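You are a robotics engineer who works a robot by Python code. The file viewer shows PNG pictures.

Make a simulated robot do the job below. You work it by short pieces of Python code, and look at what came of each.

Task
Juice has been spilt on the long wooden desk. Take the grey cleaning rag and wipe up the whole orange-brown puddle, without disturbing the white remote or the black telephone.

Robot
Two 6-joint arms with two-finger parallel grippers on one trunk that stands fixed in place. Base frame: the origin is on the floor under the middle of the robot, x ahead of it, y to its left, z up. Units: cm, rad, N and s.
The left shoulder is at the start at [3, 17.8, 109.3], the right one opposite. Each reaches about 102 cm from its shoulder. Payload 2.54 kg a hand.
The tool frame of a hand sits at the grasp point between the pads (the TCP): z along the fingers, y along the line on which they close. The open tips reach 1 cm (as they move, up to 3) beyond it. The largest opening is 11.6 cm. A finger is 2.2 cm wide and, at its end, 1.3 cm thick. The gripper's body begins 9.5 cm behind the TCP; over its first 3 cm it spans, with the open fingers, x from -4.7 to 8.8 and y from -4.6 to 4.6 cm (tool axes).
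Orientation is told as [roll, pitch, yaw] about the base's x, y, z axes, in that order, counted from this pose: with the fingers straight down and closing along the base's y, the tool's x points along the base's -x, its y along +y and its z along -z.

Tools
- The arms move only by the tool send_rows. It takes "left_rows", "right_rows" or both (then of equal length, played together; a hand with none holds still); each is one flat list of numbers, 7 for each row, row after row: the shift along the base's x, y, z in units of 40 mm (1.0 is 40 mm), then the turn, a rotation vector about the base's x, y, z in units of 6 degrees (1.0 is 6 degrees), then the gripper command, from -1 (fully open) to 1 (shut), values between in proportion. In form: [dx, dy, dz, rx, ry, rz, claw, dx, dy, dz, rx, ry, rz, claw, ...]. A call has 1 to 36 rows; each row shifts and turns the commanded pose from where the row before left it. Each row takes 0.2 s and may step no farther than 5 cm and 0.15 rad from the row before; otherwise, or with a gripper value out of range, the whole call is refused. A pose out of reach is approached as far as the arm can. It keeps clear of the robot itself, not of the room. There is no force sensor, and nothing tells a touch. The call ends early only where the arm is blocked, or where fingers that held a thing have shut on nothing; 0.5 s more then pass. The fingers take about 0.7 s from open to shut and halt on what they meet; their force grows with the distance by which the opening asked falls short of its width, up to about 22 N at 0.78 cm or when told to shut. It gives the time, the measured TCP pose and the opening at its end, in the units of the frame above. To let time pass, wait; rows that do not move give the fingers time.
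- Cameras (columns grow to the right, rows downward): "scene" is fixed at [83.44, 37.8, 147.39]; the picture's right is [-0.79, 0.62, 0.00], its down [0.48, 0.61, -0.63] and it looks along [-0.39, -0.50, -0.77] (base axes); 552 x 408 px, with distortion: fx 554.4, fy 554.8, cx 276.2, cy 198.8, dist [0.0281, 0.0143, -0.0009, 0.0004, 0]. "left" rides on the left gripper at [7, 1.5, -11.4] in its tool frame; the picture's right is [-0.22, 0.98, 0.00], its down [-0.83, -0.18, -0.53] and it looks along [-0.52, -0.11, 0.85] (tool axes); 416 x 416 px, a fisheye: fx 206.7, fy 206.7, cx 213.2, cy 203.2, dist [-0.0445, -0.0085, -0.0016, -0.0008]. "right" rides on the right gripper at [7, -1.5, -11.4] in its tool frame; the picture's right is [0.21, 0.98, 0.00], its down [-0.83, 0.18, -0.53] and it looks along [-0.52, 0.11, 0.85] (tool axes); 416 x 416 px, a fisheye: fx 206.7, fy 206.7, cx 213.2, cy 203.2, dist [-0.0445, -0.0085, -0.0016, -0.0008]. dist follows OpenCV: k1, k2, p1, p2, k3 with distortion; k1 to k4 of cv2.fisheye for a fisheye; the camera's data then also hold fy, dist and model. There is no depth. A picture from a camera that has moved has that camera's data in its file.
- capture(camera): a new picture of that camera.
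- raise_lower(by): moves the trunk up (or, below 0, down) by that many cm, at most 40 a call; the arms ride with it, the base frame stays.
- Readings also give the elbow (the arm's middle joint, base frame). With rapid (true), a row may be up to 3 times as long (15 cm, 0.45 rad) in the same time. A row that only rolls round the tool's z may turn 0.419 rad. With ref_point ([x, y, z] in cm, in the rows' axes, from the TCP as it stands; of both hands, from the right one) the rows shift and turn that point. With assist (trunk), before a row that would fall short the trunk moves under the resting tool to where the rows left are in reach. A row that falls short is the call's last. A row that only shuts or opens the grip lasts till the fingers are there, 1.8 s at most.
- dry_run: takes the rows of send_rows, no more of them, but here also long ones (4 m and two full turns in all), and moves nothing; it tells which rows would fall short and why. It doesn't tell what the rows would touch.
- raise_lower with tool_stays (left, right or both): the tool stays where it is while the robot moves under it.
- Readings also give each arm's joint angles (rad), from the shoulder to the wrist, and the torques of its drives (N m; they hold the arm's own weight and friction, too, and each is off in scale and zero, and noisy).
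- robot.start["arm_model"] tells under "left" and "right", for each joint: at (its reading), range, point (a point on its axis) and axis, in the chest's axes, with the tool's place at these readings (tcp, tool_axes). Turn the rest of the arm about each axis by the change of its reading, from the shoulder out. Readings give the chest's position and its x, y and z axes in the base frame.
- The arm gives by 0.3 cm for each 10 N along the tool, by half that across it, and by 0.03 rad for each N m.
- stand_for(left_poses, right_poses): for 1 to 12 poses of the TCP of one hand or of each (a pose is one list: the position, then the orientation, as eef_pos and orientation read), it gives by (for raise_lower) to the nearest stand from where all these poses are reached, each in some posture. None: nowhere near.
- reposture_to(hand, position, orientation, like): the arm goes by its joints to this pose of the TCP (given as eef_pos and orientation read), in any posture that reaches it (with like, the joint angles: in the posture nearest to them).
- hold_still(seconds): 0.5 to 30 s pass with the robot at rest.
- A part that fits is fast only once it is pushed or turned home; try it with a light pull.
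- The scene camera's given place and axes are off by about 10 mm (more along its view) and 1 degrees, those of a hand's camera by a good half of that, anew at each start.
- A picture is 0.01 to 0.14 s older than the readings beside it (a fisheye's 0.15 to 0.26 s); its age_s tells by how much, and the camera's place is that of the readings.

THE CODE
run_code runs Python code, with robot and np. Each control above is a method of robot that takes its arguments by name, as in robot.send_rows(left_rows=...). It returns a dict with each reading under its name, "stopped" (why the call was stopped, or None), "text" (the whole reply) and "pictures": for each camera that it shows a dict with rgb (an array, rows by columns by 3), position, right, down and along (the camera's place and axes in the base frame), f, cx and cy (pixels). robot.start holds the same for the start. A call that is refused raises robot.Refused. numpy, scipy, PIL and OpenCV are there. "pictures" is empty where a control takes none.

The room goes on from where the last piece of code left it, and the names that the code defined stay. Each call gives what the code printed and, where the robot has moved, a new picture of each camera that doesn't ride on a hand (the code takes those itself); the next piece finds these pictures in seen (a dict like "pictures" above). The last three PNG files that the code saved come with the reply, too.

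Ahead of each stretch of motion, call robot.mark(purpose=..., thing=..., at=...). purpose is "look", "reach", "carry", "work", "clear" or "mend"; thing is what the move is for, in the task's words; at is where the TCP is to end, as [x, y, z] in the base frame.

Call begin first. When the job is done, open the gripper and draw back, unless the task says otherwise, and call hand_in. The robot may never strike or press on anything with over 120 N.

Request:
begin()

```text
The code runs in /workdir/runs/start0.
clock: 0.0
left_eef_pos: [44.37, 22.76, 95.67]
left_orientation: [0.001, 0.001, 0.001]
left_grip_width: 11.57
left_joint angles: [0.119, 0.243, 0.0, 2.363, 0.0, 1.569, -0.119]
left_joint torques: [0.26, -22.01, -0.14, -8.53, 0.08, -0.02, -0.16]
left_elbow: [11.57, 19.09, 143.51]
right_eef_pos: [49.16, -18.21, 97.07]
right_orientation: [-0.001, 0.001, -0.001]
right_grip_width: 11.6
right_joint angles: [0.01, 0.314, 0.0, 2.271, 0.0, 1.569, -0.01]
right_joint torques: [0.22, -12.83, 0.55, -9.1, 0.08, 0.08, -0.24]
right_elbow: [13.85, -17.89, 142.82]
trunk travel left (down, up): [-14.1, 39.9]
chest position: [0.15, 0.08, 109.18]
chest axes: [[1.0, -0.0002, -0.0025], [0.0002, 1.0, -0.0001], [0.0025, 0.0001, 1.0]]
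at 0 s; pictures: scene
```

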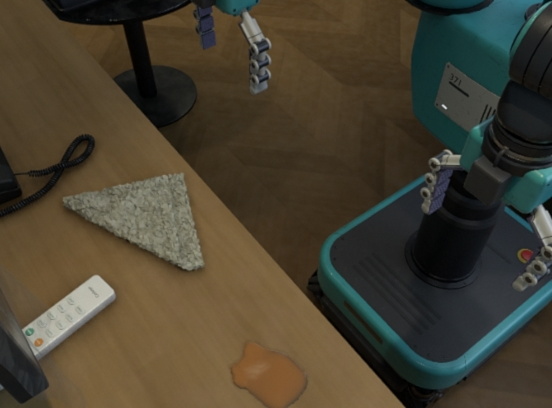

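```python
from PIL import Image
import cv2
print(robot.start.keys())
print(robot.start['arm_model'])
pics={}
for c in ['scene','left','right']:
    r=robot.capture(camera=c)
    p=r['pictures'][c]; pics[c]=p
    print(c,{k:v for k,v in p.items() if k!='rgb'})
    Image.fromarray(p['rgb']).resize((p['rgb'].shape[1]*2,p['rgb'].shape[0]*2),Image.LANCZOS).save(c+'.png')
```

```text
dict_keys(['stopped', 'text', 'clock', 'left_eef_pos', 'left_orientation', 'left_grip_width', 'left_joint angles', 'left_joint torques', 'left_elbow', 'right_eef_pos', 'right_orientation', 'right_grip_width', 'right_joint angles', 'right_joint torques', 'right_elbow', 'trunk travel left (down, up)', 'chest position', 'chest axes', 'pictures', 'arm_model'])
{'left': {'at': [0.11903, 0.24173, 0.0, 2.36248, 0.00017, 1.56923, -0.11921], 'range': [[-2.25147, 2.25147], [-0.90757, 1.46608], [0.0, 0.0], [0.48869, 2.9147], [-2.86234, 2.86234], [-2.00713, 2.00713], [-3.00197, 3.00197]], 'point': [[2.77, 17.8, -16.23], [2.73, 17.8, 0.14], [5.22, 18.1, 10.45], [11.05, 18.8, 34.49], [33.88, 21.53, 11.33], [43.81, 22.71, 11.35], [43.83, 22.71, 4.85]], 'axis': [[-0.0025, -0.0001, 1.0], [0.0, 0.0, 0.0], [0.0, 0.0, 0.0], [0.0, 0.0, 0.0], [-0.9929, -0.1187, -0.0025], [-0.1187, 0.9929, -0.0003], [-0.004, -0.0002, 1.0]], 'slides': [False, False, False, False, False, False, False], 'tcp': [43.91, 22.72, -13.15], 'tool_axes': [[-1.0, 0.0002, -0.004], [0.0002, 1.0, 0.0002], [0.004, 0.0002, -1.0]]}, 'right': {'at': [0.01082, 0.31416, 0.0, 2.26998, -0.00035, 1.56905, -0.01047], 'range': [[-2.25147, 2.25147], [-0.90757, 1.46608], [0.0, 0.0], [0.48869, 2.9147], [-2.86234, 2.86234], [-2.00713, 2.00713], [-3.00197, 3.00197]], 'point': [[2.77, -17.82, -16.24], [2.73, -17.83, 0.14], [5.98, -17.86, 10.23], [13.57, -17.95, 33.79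], [38.61, -18.21, 12.85], [48.6, -18.32, 12.87], [48.63, -18.32, 6.37]], 'axis': [[0.0025, 0.0001, -1.0], [0.0, 0.0, 0.0], [0.0, 0.0, 0.0], [0.0, 0.0, 0.0], [0.9999, -0.0108, 0.0025], [0.0108, 0.9999, -0.0002], [0.0042, -0.0002, -1.0]], 'slides': [False, False, False, False, False, False, False], 'tcp': [48.71, -18.33, -11.63], 'tool_axes': [[-1.0, 0.0003, -0.0042], [0.0003, 1.0, -0.0002], [0.0042, -0.0002, -1.0]]}}
scene {'position': array([ 83.44,  37.8 , 147.39]), 'right': array([-0.7883,  0.6153,  0.    ]), 'down': array([ 0.4759,  0.6097, -0.6339]), 'along': array([-0.39  , -0.4997, -0.7734]), 'f': 554.4, 'cx': 276.2, 'cy': 198.8, 'fy': 554.8, 'dist': array([ 0.0281,  0.0143, -0.0009,  0.0004,  0.    ]), 'model': 'radial', 'age_s': 0.082}
left {'position': array([ 37.5 ,  24.37, 107.02]), 'right': array([ 0.215 ,  0.9766, -0.0016]), 'down': array([ 0.8261, -0.181 ,  0.5337]), 'along': array([ 0.5209, -0.1161, -0.8456]), 'f': 206.7, 'cx': 213.2, 'cy': 203.2, 'fy': 206.7, 'dist': array([-0.0445, -0.0085, -0.0016, -0.0008]), 'model': 'fisheye', 'age_s': 0.212}
right {'position': array([ 42.2 , -19.77, 108.56]), 'right': array([-2.118e-01,  9.773e-01, -3.000e-04]), 'down': array([0.8277, 0.1796, 0.5318]), 'along': array([ 0.5198,  0.1124, -0.8469]), 'f': 206.7, 'cx': 213.2, 'cy': 203.2, 'fy': 206.7, 'dist': array([-0.0445, -0.0085, -0.0016, -0.0008]), 'model': 'fisheye', 'age_s': 0.221}
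at 0 s; pictures: scene.png, left.png, right.png
```

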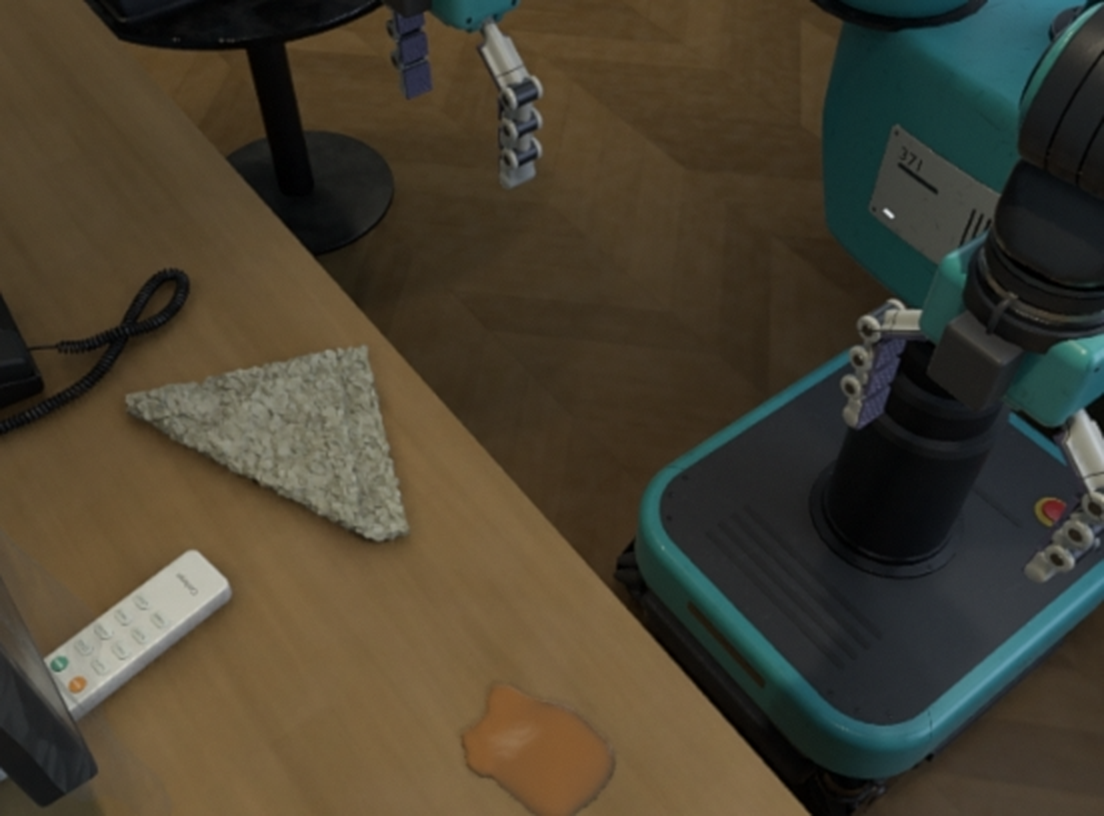

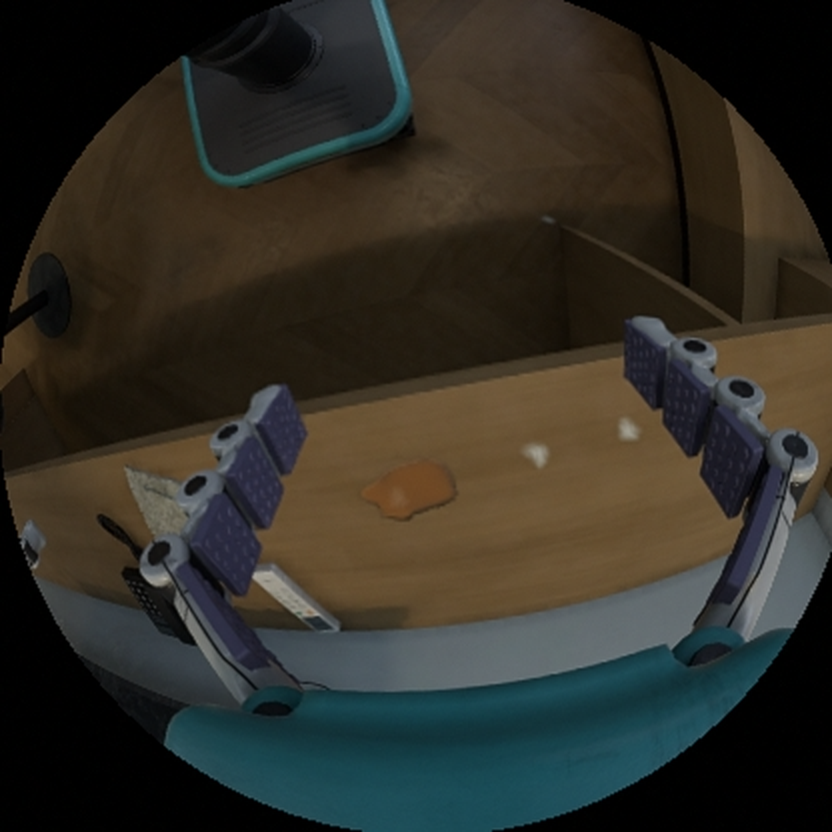

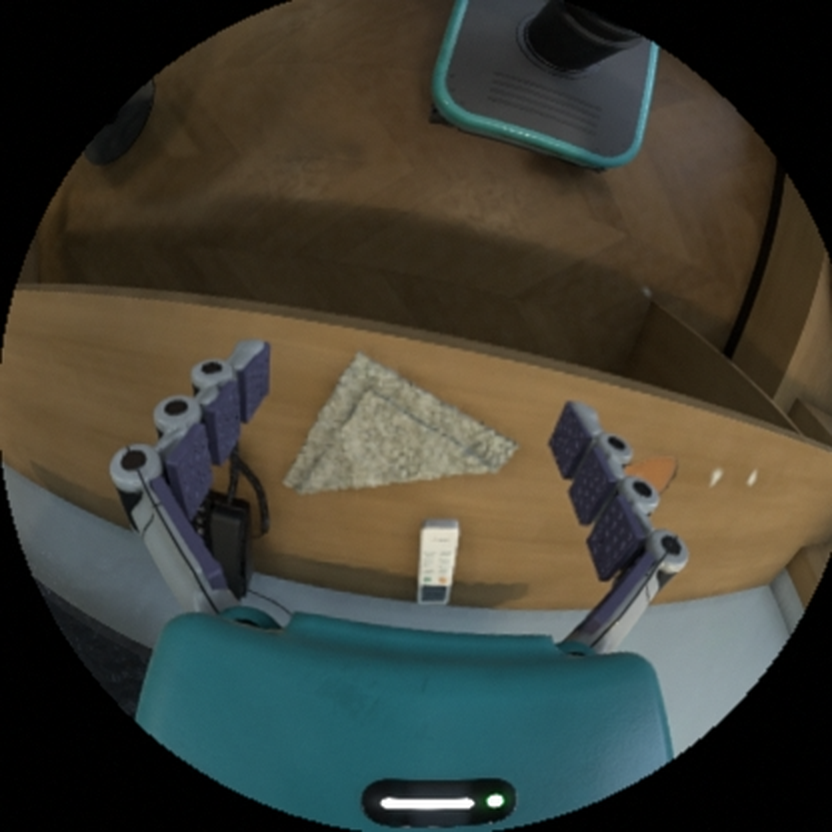

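```python
def crop(p,box,s,name):
    im=Image.fromarray(p['rgb']).crop(box); im=im.resize((im.width*s,im.height*s),Image.BICUBIC); im.save(name)
crop(pics['scene'],(40,140,240,300),5,'a.png')
crop(pics['right'],(120,160,280,320),6,'b.png')
crop(pics['left'],(40,190,340,340),4,'c.png')
```

```text
at 0 s; pictures: a.png, b.png, c.png
```

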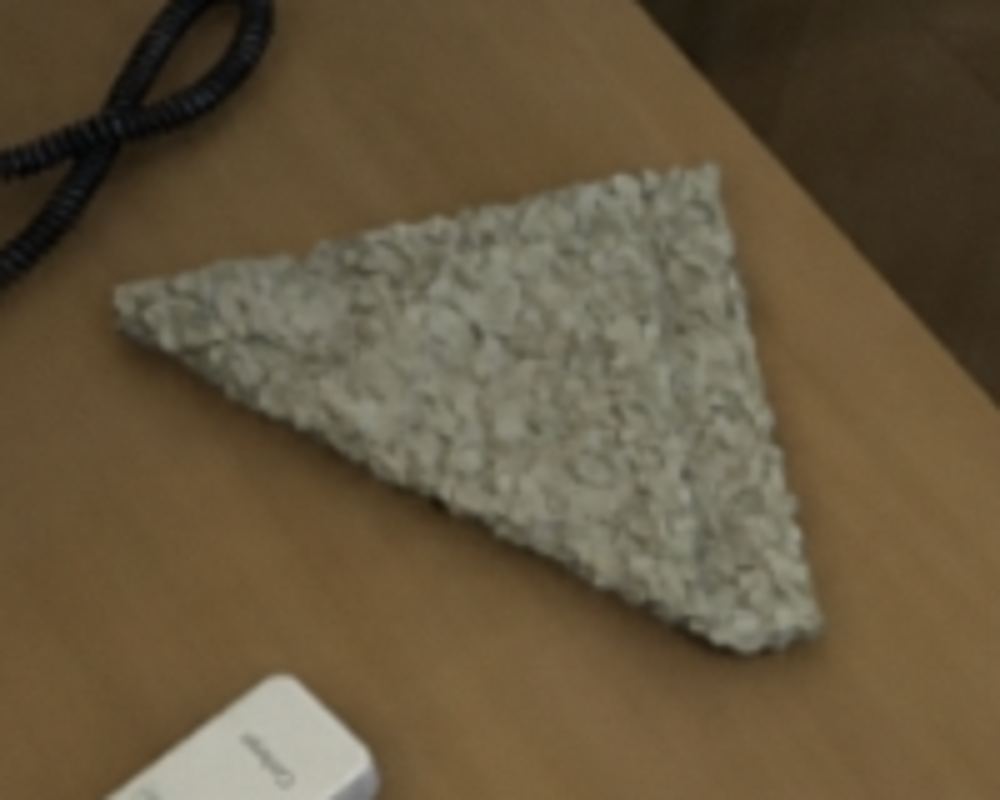

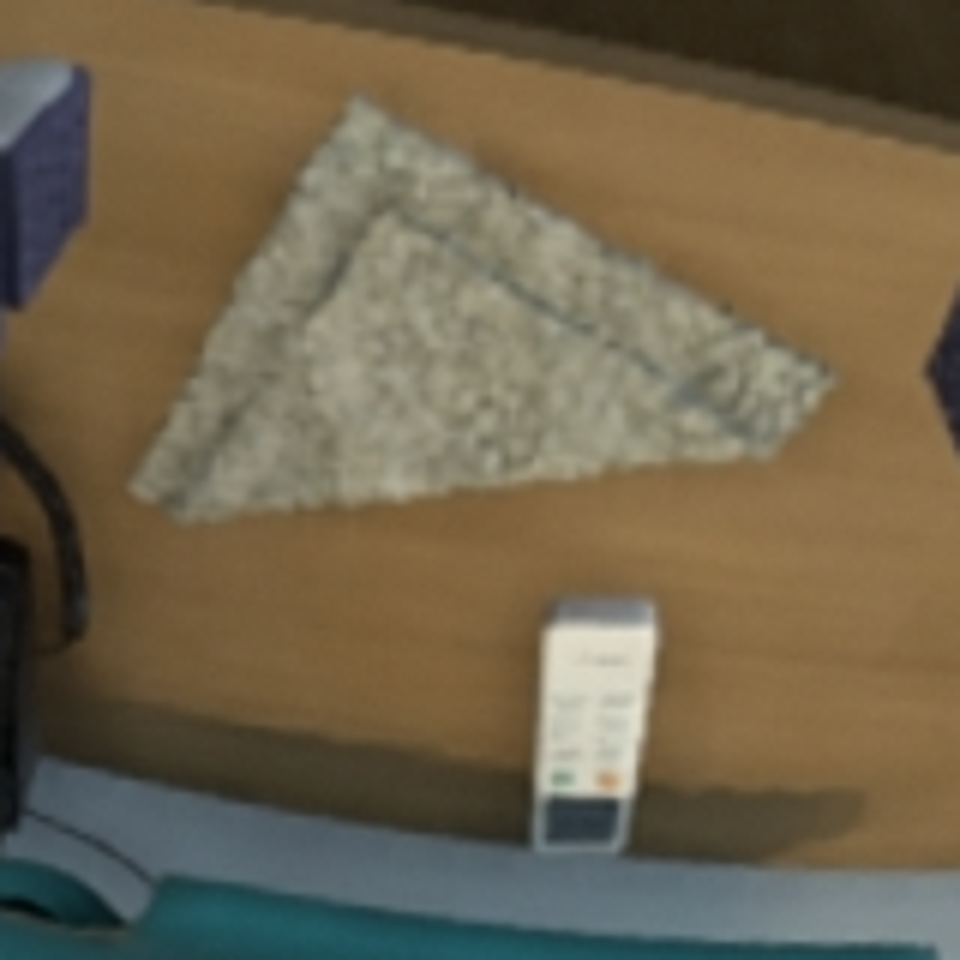

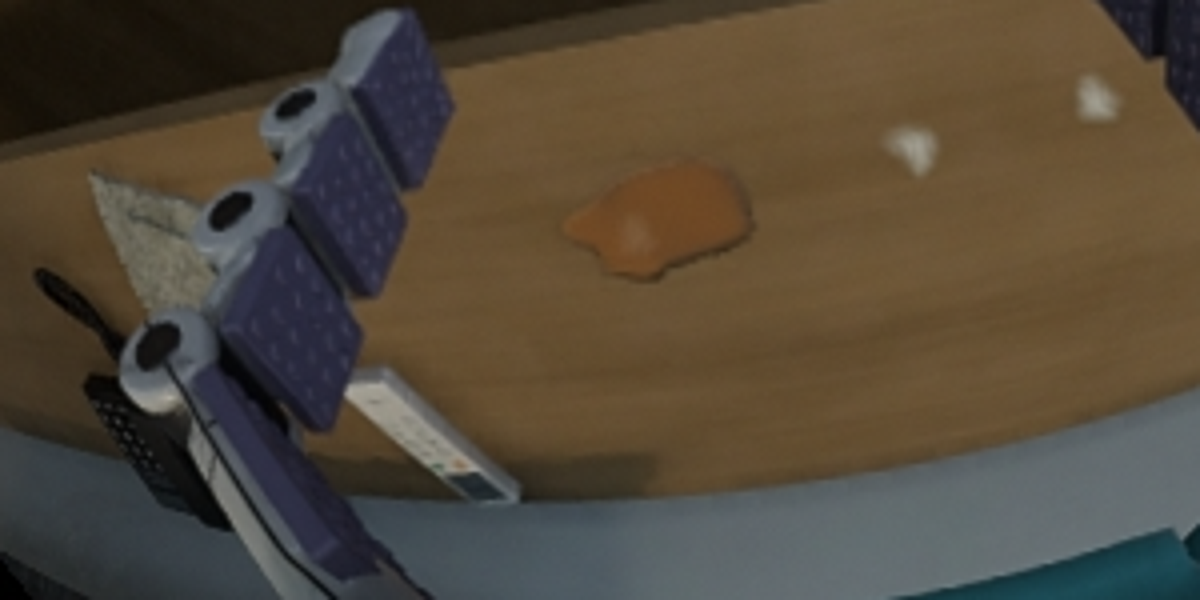

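```python
def ray(p,uv):
    K=np.array([[p['f'],0,p['cx']],[0,p['fy'],p['cy']],[0,0,1.]])
    pt=np.array(uv,float).reshape(1,1,2)
    if p['model']=='fisheye':
        xd=(uv[0]-p['cx'])/p['f'];yd=(uv[1]-p['cy'])/p['fy'];rd=np.hypot(xd,yd);k=p['dist'];t=rd
        for _ in range(30):
            t-= (t*(1+k[0]*t**2+k[1]*t**4+k[2]*t**6+k[3]*t**8)-rd)/(1+3*k[0]*t**2+5*k[1]*t**4+7*k[2]*t**6+9*k[3]*t**8)
        v=np.array([xd/rd*np.sin(t),yd/rd*np.sin(t),np.cos(t)])
    else:
        x,y=cv2.undistortPoints(pt,K,np.array(p['dist']))[0,0]; v=np.array([x,y,1.])
    d=v[0]*p['right']+v[1]*p['down']+v[2]*p['along']
    return np.array(p['position']),d/np.linalg.norm(d)
def proj(p,P):
    P=np.array(P,float).reshape(-1,3)-p['position']
    X=P@p['right'];Y=P@p['down'];Z=P@p['along'];k=p['dist']
    if p['model']=='fisheye':
        r=np.hypot(X,Y)+1e-9;t=np.arctan2(r,Z);td=t*(1+k[0]*t**2+k[1]*t**4+k[2]*t**6+k[3]*t**8)
        return np.c_[p['cx']+p['f']*td*X/r,p['cy']+p['fy']*td*Y/r]
    x=X/Z;y=Y/Z;r2=x*x+y*y;ra=1+k[0]*r2+k[1]*r2**2+k[4]*r2**3
    return np.c_[p['cx']+p['f']*(x*ra+2*k[2]*x*y+k[3]*(r2+2*x*x)),p['cy']+p['fy']*(y*ra+k[2]*(r2+2*y*y)+2*k[3]*x*y)]
def tri(*obs):
    A=np.zeros((3,3));b=np.zeros(3);rs=[ray(p,uv) for p,uv in obs]
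    for o,d in rs:
        M=np.eye(3)-np.outer(d,d);A+=M;b+=M@o
    P=np.linalg.solve(A,b)
    return P.round(2),[round(float(np.linalg.norm(np.cross(P-o,d))),2) for o,d in rs]
def onz(p,uv,z):
    o,d=ray(p,uv);return (o+d*(z-o[2])/d[2]).round(2)
S,L,R=pics['scene'],pics['left'],pics['right']
a=lambda x,y:(40+x/5-.5,140+y/5-.5)
b=lambda x,y:(120+x/6-.5,160+y/6-.5)
c=lambda x,y:(40+x/4-.5,190+y/4-.5)
h=lambda x,y:(x/2-.5,y/2-.5)
print('apex',tri((S,a(716,162)),(R,b(357,92)),(L,c(90,172))), tri((R,b(357,92)),(L,c(90,172))))
print('rag +y corner',tri((S,a(823,632)),(R,b(838,377))))
print('rag -y corner',tri((S,a(114,290)),(R,b(128,490))))
print('orange btn',tri((S,h(77,685)),(R,b(607,779)),(L,c(459,464))),tri((R,b(607,779)),(L,c(459,464))))
print('green btn',tri((S,h(59,663)),(R,b(563,778)),(L,c(438,468))))
print('puddle tip',tri((S,h(499,684)),(L,c(561,228))))
print('puddle tip2',tri((S,h(463,740)),(L,c(606,272))))
print('white1',tri((R,h(716,477)),(L,c(912,148))))
print('white2',tri((R,h(752,478)),(L,c(1097,99))))
```

```text
apex (array([ 57.31, -22.24,  75.9 ]), [0.94, 0.51, 1.04]) (array([ 58.22, -22.64,  74.47]), [0.23, 0.23])
rag +y corner (array([64.38, -5.1 , 75.89]), [0.43, 0.43])
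rag -y corner (array([ 75.25, -29.38,  76.62]), [0.34, 0.34])
orange btn (array([89.04, -7.17, 76.5 ]), [0.89, 0.46, 1.17]) (array([90.93, -7.04, 75.23]), [0.28, 0.28])
green btn (array([89.32, -9.23, 76.68]), [0.96, 0.51, 1.21])
puddle tip (array([66.02, 10.04, 75.84]), [0.71, 0.71])
puddle tip2 (array([70.13, 11.47, 75.49]), [0.56, 0.56])
white1 (array([67.15, 29.97, 72.6 ]), [0.0, 0.0])
white2 (array([66.91, 41.46, 71.91]), [0.08, 0.08])
at 0 s; pictures: none, as the robot has not moved
```

```python
def top(p,z,xr=(45,105),yr=(-55,55),s=10,grid=True):
    xs=np.arange(xr[1],xr[0],-1/s);ys=np.arange(yr[1],yr[0],-1/s)
    X,Y=np.meshgrid(xs,ys,indexing='ij')
    uv=proj(p,np.c_[X.ravel(),Y.ravel(),np.full(X.size,z)]).astype(np.float32).reshape(X.shape+(2,))
    im=cv2.remap(p['rgb'],uv[...,0],uv[...,1],cv2.INTER_CUBIC)
    if grid:
        for x in range(int(np.ceil(xr[0]/10))*10,xr[1]+1,10):
            r=int((xr[1]-x)*s);cv2.line(im,(0,r),(im.shape[1],r),(0,255,255),1);cv2.putText(im,str(x),(2,r-2),0,.4,(255,255,0))
        for y in range(int(np.ceil(yr[0]/10))*10,yr[1]+1,10):
            r=int((yr[1]-y)*s);cv2.line(im,(r,0),(r,im.shape[0]),(0,255,255),1);cv2.putText(im,str(y),(r+2,12),0,.4,(255,255,0))
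    return im
for n,p in pics.items(): Image.fromarray(top(p,74.5)).save('t_'+n+'.png')
```

```text
at 0 s; pictures: t_scene.png, t_left.png, t_right.png
```

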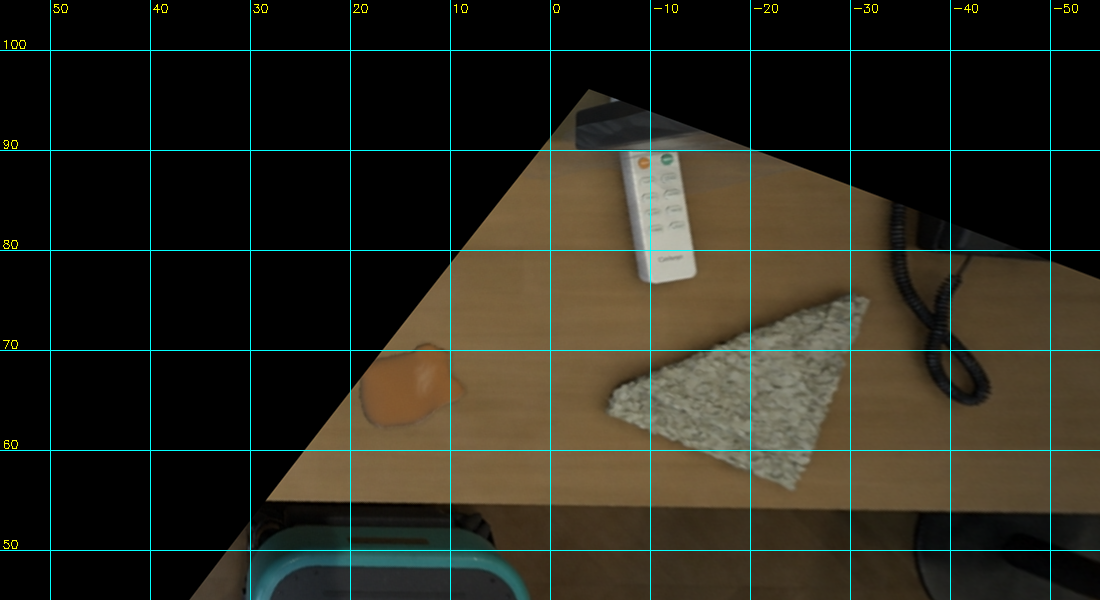

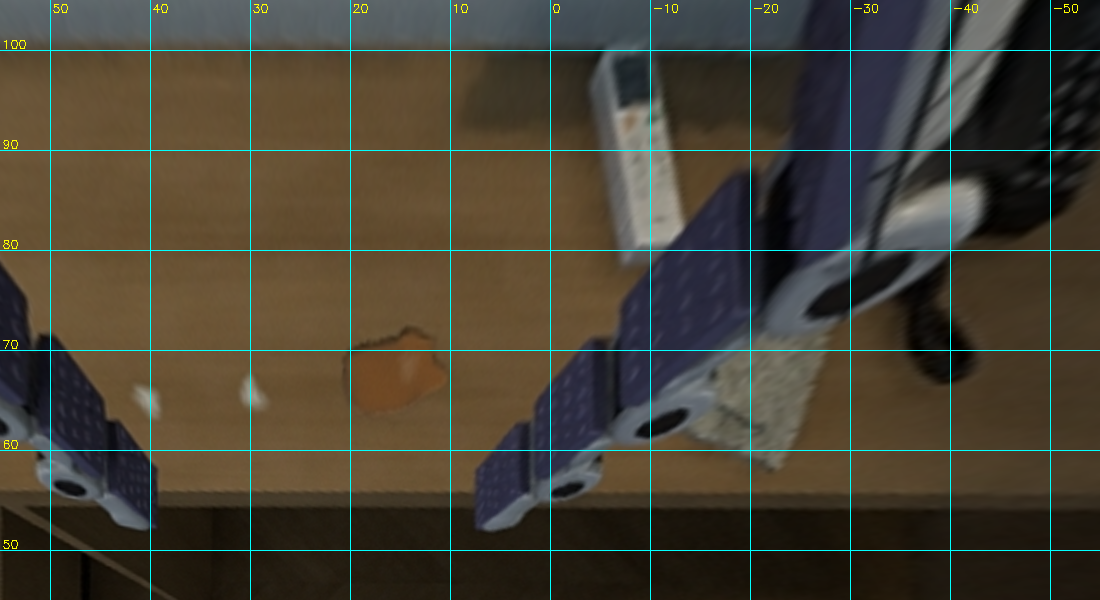

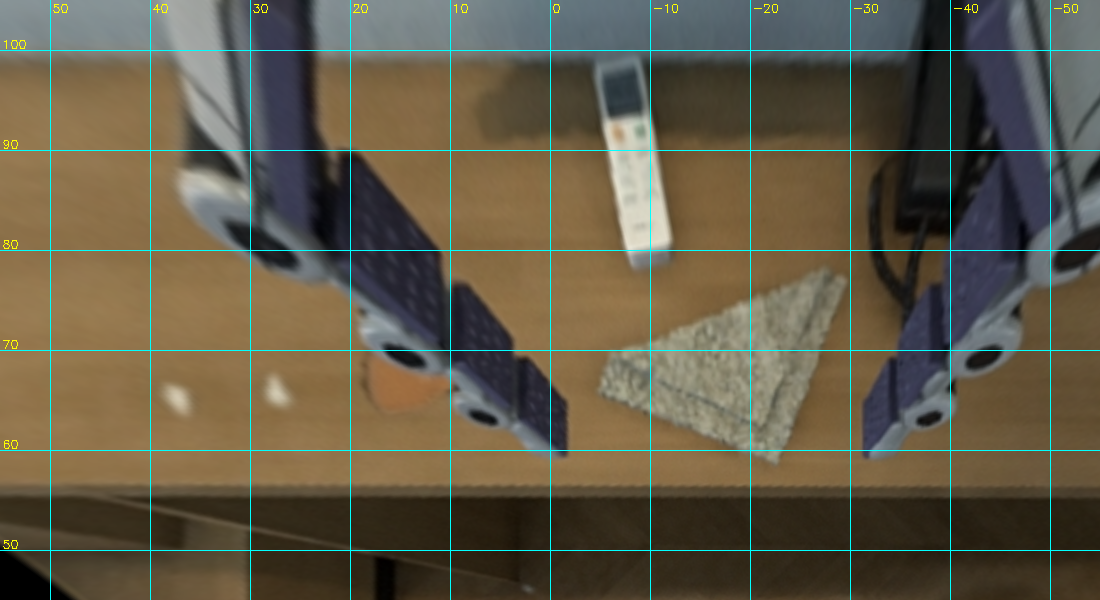

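```python
from scipy.spatial.transform import Rotation as Rot
R0=np.diag([-1.,1,-1])
def toolR(o): return Rot.from_euler('xyz',o).as_matrix()@R0
def tips(st,hand,w=None,z=1.0):
    w=st[hand+'_grip_width'] if w is None else w
    T=toolR(st[hand+'_orientation']);P=np.array(st[hand+'_eef_pos'])
    return np.array([P+T@np.array([x,y,z]) for y in(-w/2,w/2) for x in(-1.1,1.1)])
def show(p,box,s,name,pts=None):
    im=Image.fromarray(p['rgb']).crop(box); im=np.array(im.resize((im.width*s,im.height*s),Image.BICUBIC))
    if pts is not None:
        for u,v in proj(p,pts):
            cv2.circle(im,(int((u+.5-box[0])*s),int((v+.5-box[1])*s)),3,(255,0,0),-1)
    Image.fromarray(im).save(name)
st0=robot.start
show(R,(40,150,360,320),4,'a.png',tips(st0,'right'))
show(L,(60,140,416,320),4,'b.png',tips(st0,'left'))
show(S,(180,0,552,310),3,'c.png',np.r_[tips(st0,'left'),tips(st0,'right')])
```

```text
at 0 s; pictures: a.png, b.png, c.png
```

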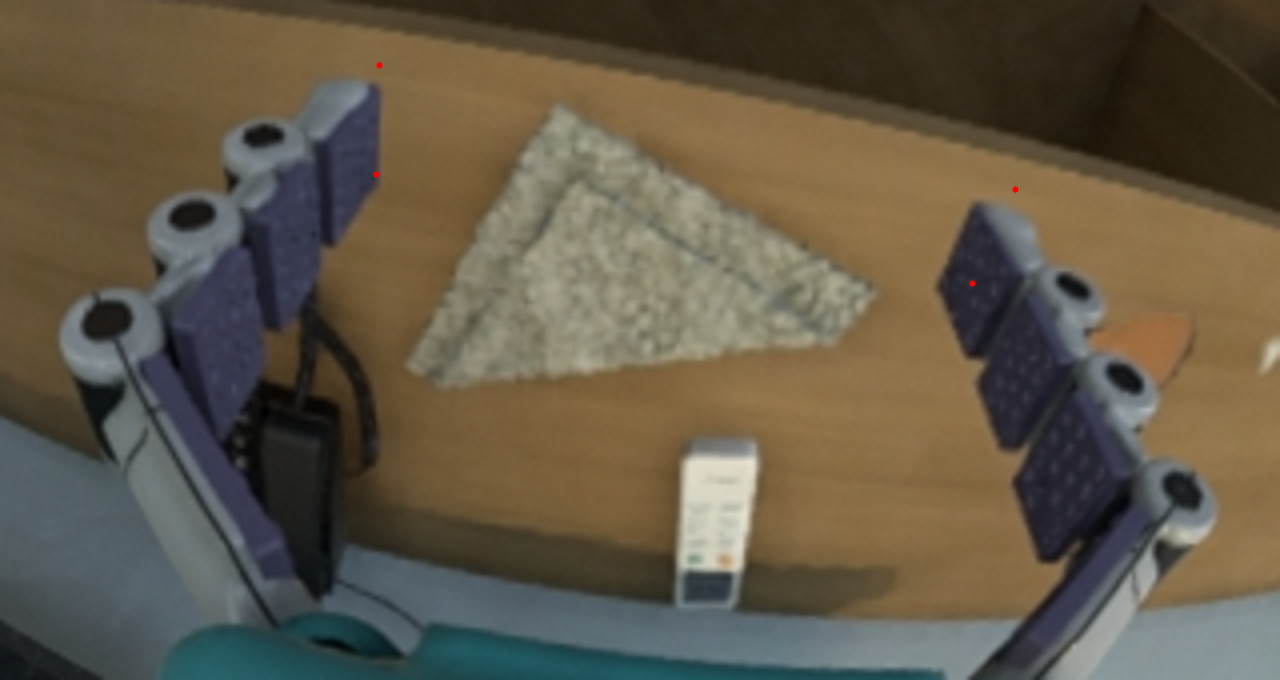

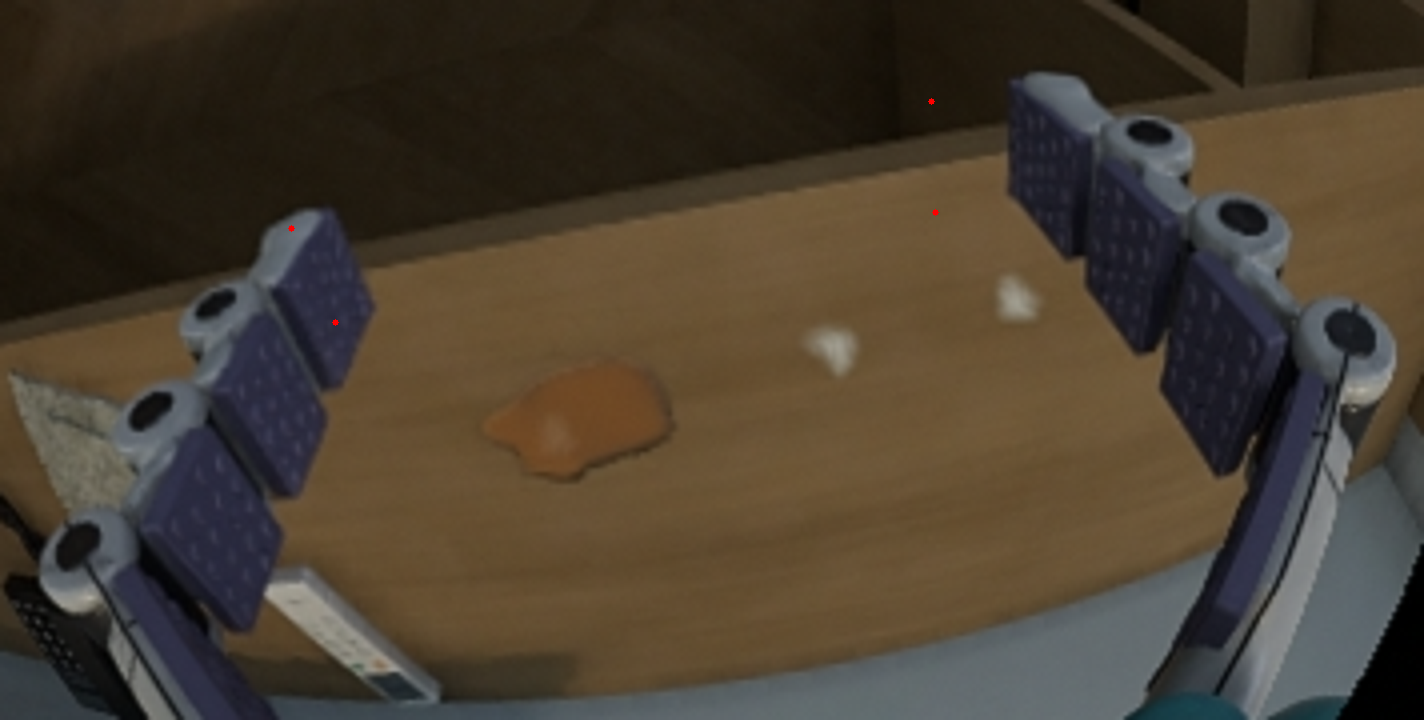

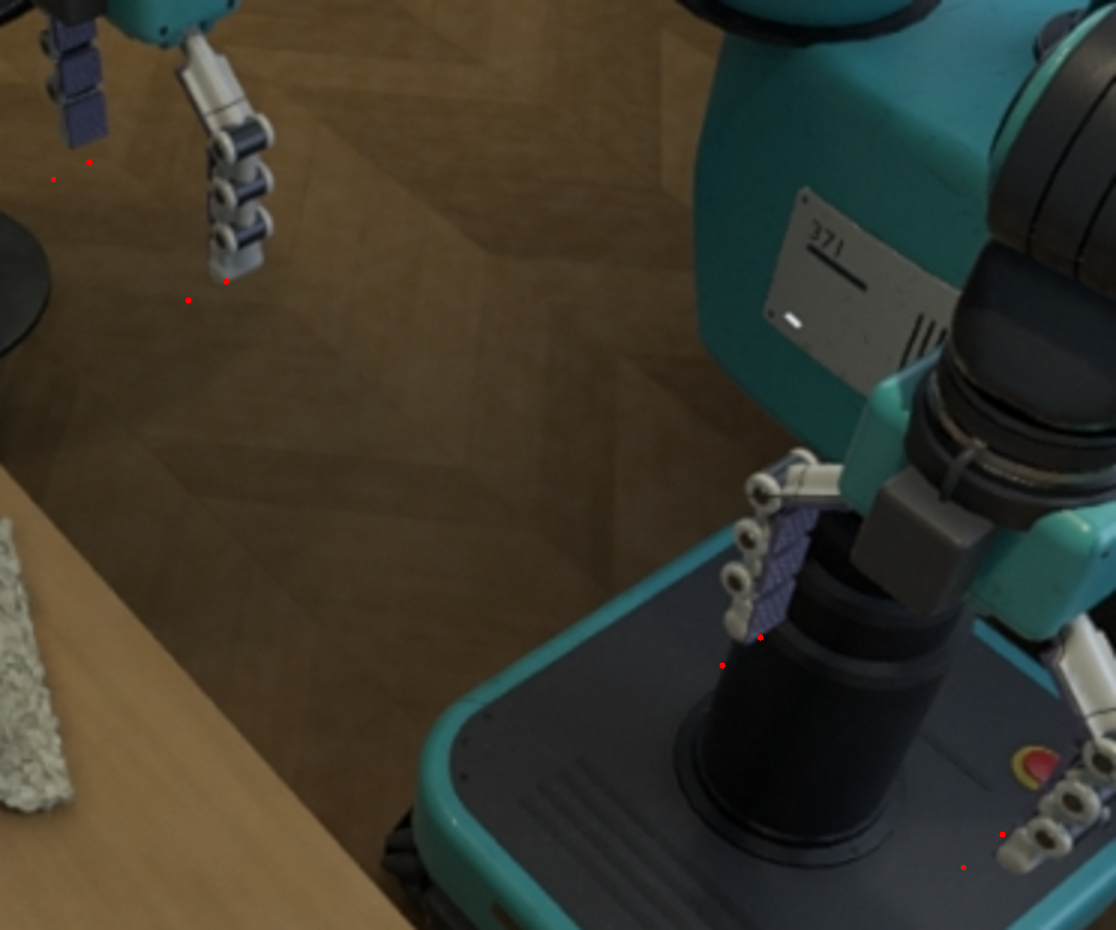

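```python
cur={'p':np.array(st0['right_eef_pos'],float),'yaw':0.0,'g':-1.0}
def gw(w): return 1-2*w/11.6
def seg(c,p=None,yaw=None,g=None,n=None,step=3.0,ease=True):
    p=c['p'] if p is None else np.array(p,float); yaw=c['yaw'] if yaw is None else yaw; g=c['g'] if g is None else g
    if n is None: n=int(max(1,np.ceil(np.linalg.norm(p-c['p'])/step),np.ceil(abs(yaw-c['yaw'])/5.)))
    t=np.linspace(0,1,n+1); s=(0.5*t+0.5*(3*t**2-2*t**3)) if ease else t
    rows=[]
    for i in range(n):
        d=s[i+1]-s[i]
        rows+=list((p-c['p'])*d/4)+[0,0,(yaw-c['yaw'])*d/6,c['g']+(g-c['g'])*s[i+1]]
    c.update(p=p,yaw=yaw,g=g)
    return [float(x) for x in rows]
def rep(r):
    for k in ['stopped','clock','right_eef_pos','right_orientation','right_grip_width','right_joint angles','right_joint torques','chest position']: print(k,r.get(k))
c2=dict(cur); rows=seg(c2,[68,-18.5,86],22,gw(8))
print(robot.dry_run(right_rows=rows)['text'])
print(robot.stand_for(right_poses=[[68,-18.5,76,0,0,.38],[72,21,76,0,0,1.57],[62,21,76,0,0,1.57],[72,21,76,0,0,0.4]])['text'])
```

```text
every row is in reach
by: None
at 0 s; pictures: scene
```

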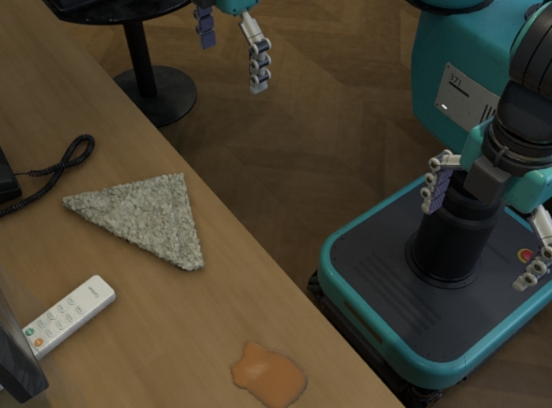

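```python
def test(hand,P,o):
    P0=np.array(st0[hand+'_eef_pos']);rv=Rot.from_euler('xyz',o).as_rotvec()
    rows=list((np.array(P)-P0)/4)+list(np.degrees(rv)/6)+[0]
    t=robot.dry_run(**{hand+'_rows':[float(x) for x in rows]})['text']
    s=robot.stand_for(**{hand+'_poses':[list(P)+list(o)]})['text']
    print(hand,P,np.round(o,2),'|',t,'|',s)
for P in [[68,-18.5,77],[67,-15,77],[67,-12,77],[72,10,77],[72,21,77]]:
    test('left',P,[0,0,0])
for P in [[68,-18.5,77],[67,10,77],[67,15,77],[67,20,77],[71,14,77],[71,20,77]]:
    test('right',P,[0,0,0.4])
for pit in (-.15,-.25,-.35):
    test('right',[72,21,77],[0,pit,0.45])
```

```text
left [68, -18.5, 77] [0 0 0] | left hand would fall short: row 1 (row 1: the arm would meet the other arm; short by 2.6 cm and 0.0 rad; the last pose is in reach with the trunk moved by -10.0 cm; with assist the robot looks for a place from which the rows are in reach) | by: None
left [67, -15, 77] [0 0 0] | every row is in reach | by: 0.0
left [67, -12, 77] [0 0 0] | every row is in reach | by: 0.0
left [72, 10, 77] [0 0 0] | every row is in reach | by: 0.0
left [72, 21, 77] [0 0 0] | every row is in reach | by: 0.0
right [68, -18.5, 77] [0.  0.  0.4] | every row is in reach | by: 0.0
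right [67, 10, 77] [0.  0.  0.4] | every row is in reach | by: 0.0
right [67, 15, 77] [0.  0.  0.4] | every row is in reach | by: 0.0
right [67, 20, 77] [0.  0.  0.4] | every row is in reach | by: None
right [71, 14, 77] [0.  0.  0.4] | every row is in reach | by: None
right [71, 20, 77] [0.  0.  0.4] | right hand would fall short: row 1 (row 1: joint 2 at its end (1 is at the shoulder); short by 2.1 cm and 0.017 rad; the last pose is in reach with the trunk moved by -10.0 cm; with assist the robot looks for a place from which the rows are in reach) | by: None
right [72, 21, 77] [ 0.   -0.15  0.45] | every row is in reach | by: None
right [72, 21, 77] [ 0.   -0.25  0.45] | every row is in reach | by: 0.0
right [72, 21, 77] [ 0.   -0.35  0.45] | every row is in reach | by: 0.0
at 0 s; pictures: scene
```

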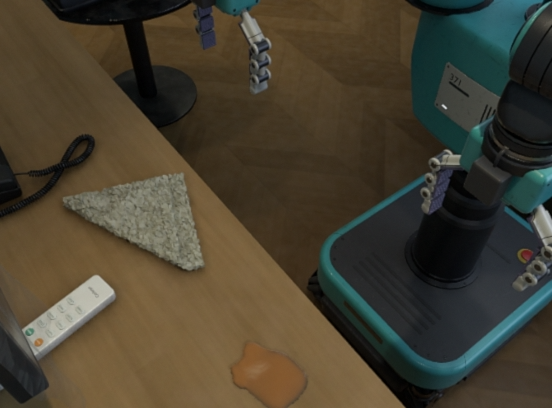

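```python
robot.mark(purpose='reach',thing='grey cleaning rag',at=[68,-18.5,77.5])
rows=seg(cur,[68,-18.5,86],22,gw(8))
r1=robot.send_rows(right_rows=rows);rep(r1)
def snap():
    out={}
    for c_ in ['scene','left','right']:
        out[c_]=robot.capture(camera=c_)['pictures'][c_]
    return out
def save(pp):
    for c_,p in pp.items(): Image.fromarray(p['rgb']).resize((p['rgb'].shape[1]*2,p['rgb'].shape[0]*2),Image.LANCZOS).save(c_+'.png')
p1=snap();save(p1)
```

```text
stopped None
clock 3.1
right_eef_pos [68.03, -18.53, 86.19]
right_orientation [-0.002, 0.001, 0.384]
right_grip_width 8.0
right_joint angles [0.01, 0.93, 0.0, 2.206, -0.003, 1.567, -0.394]
right_joint torques [0.2, -22.12, 0.58, -9.25, 0.07, 0.07, -0.24]
chest position [0.41, 0.09, 109.1]
at 3 s; pictures: scene, scene.png, left.png, right.png
```

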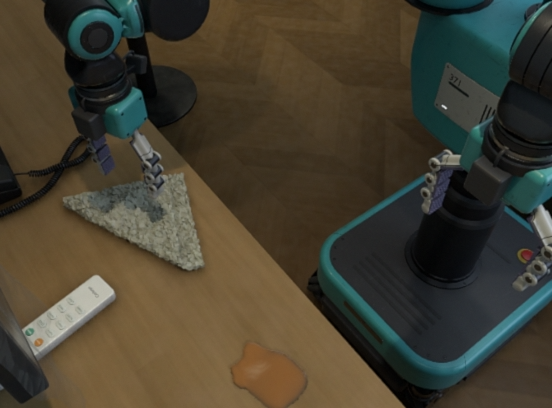

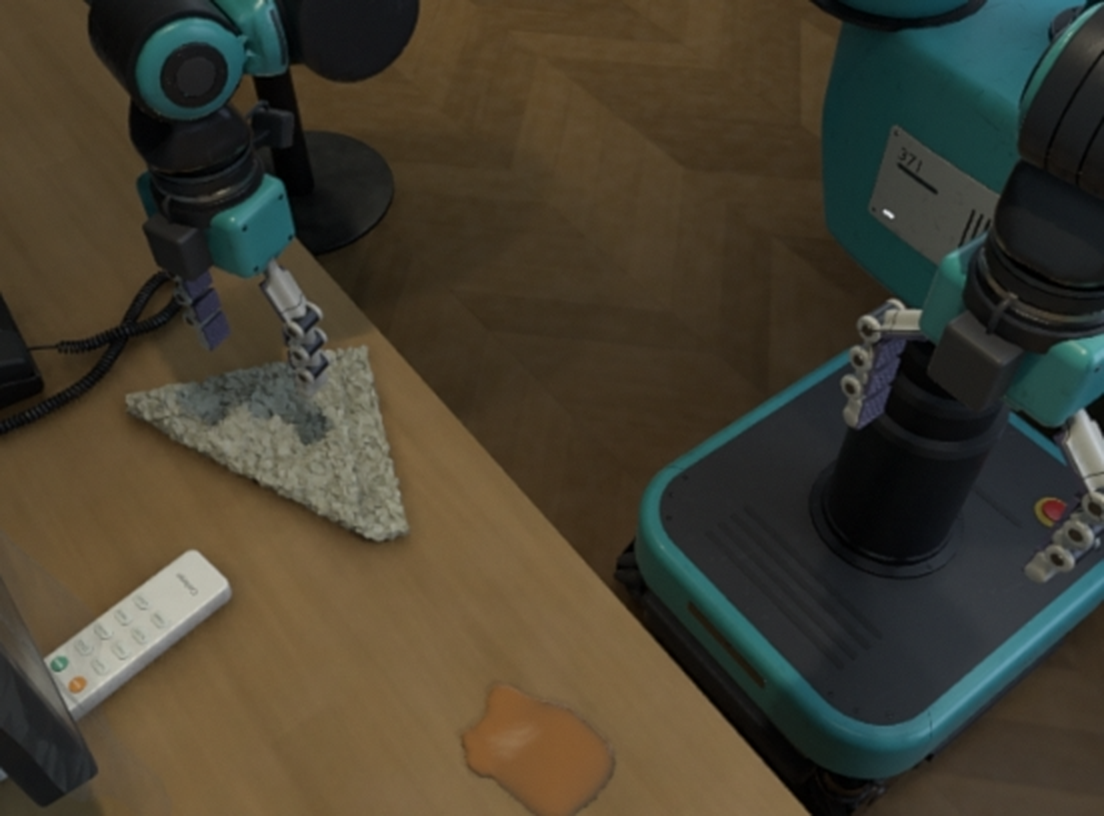

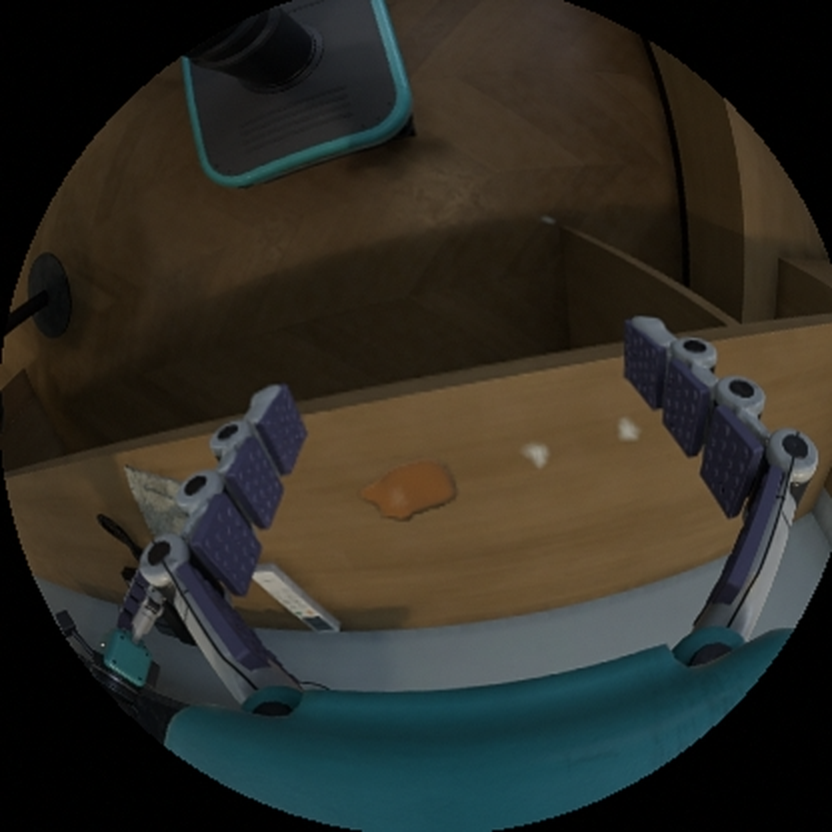

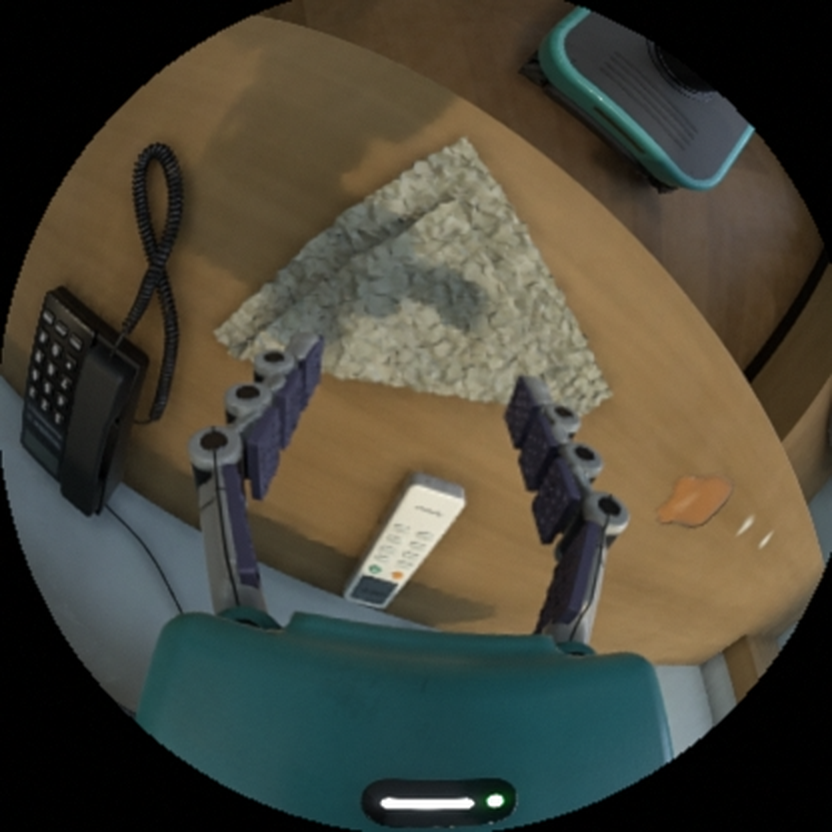

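```python
R1=p1['right'];S1=p1['scene']
show(R1,(90,55,320,235),5,'a.png')
show(R1,(160,220,400,320),5,'b.png')
show(S1,(70,110,190,230),8,'c.png')
```

```text
at 3 s; pictures: a.png, b.png, c.png
```

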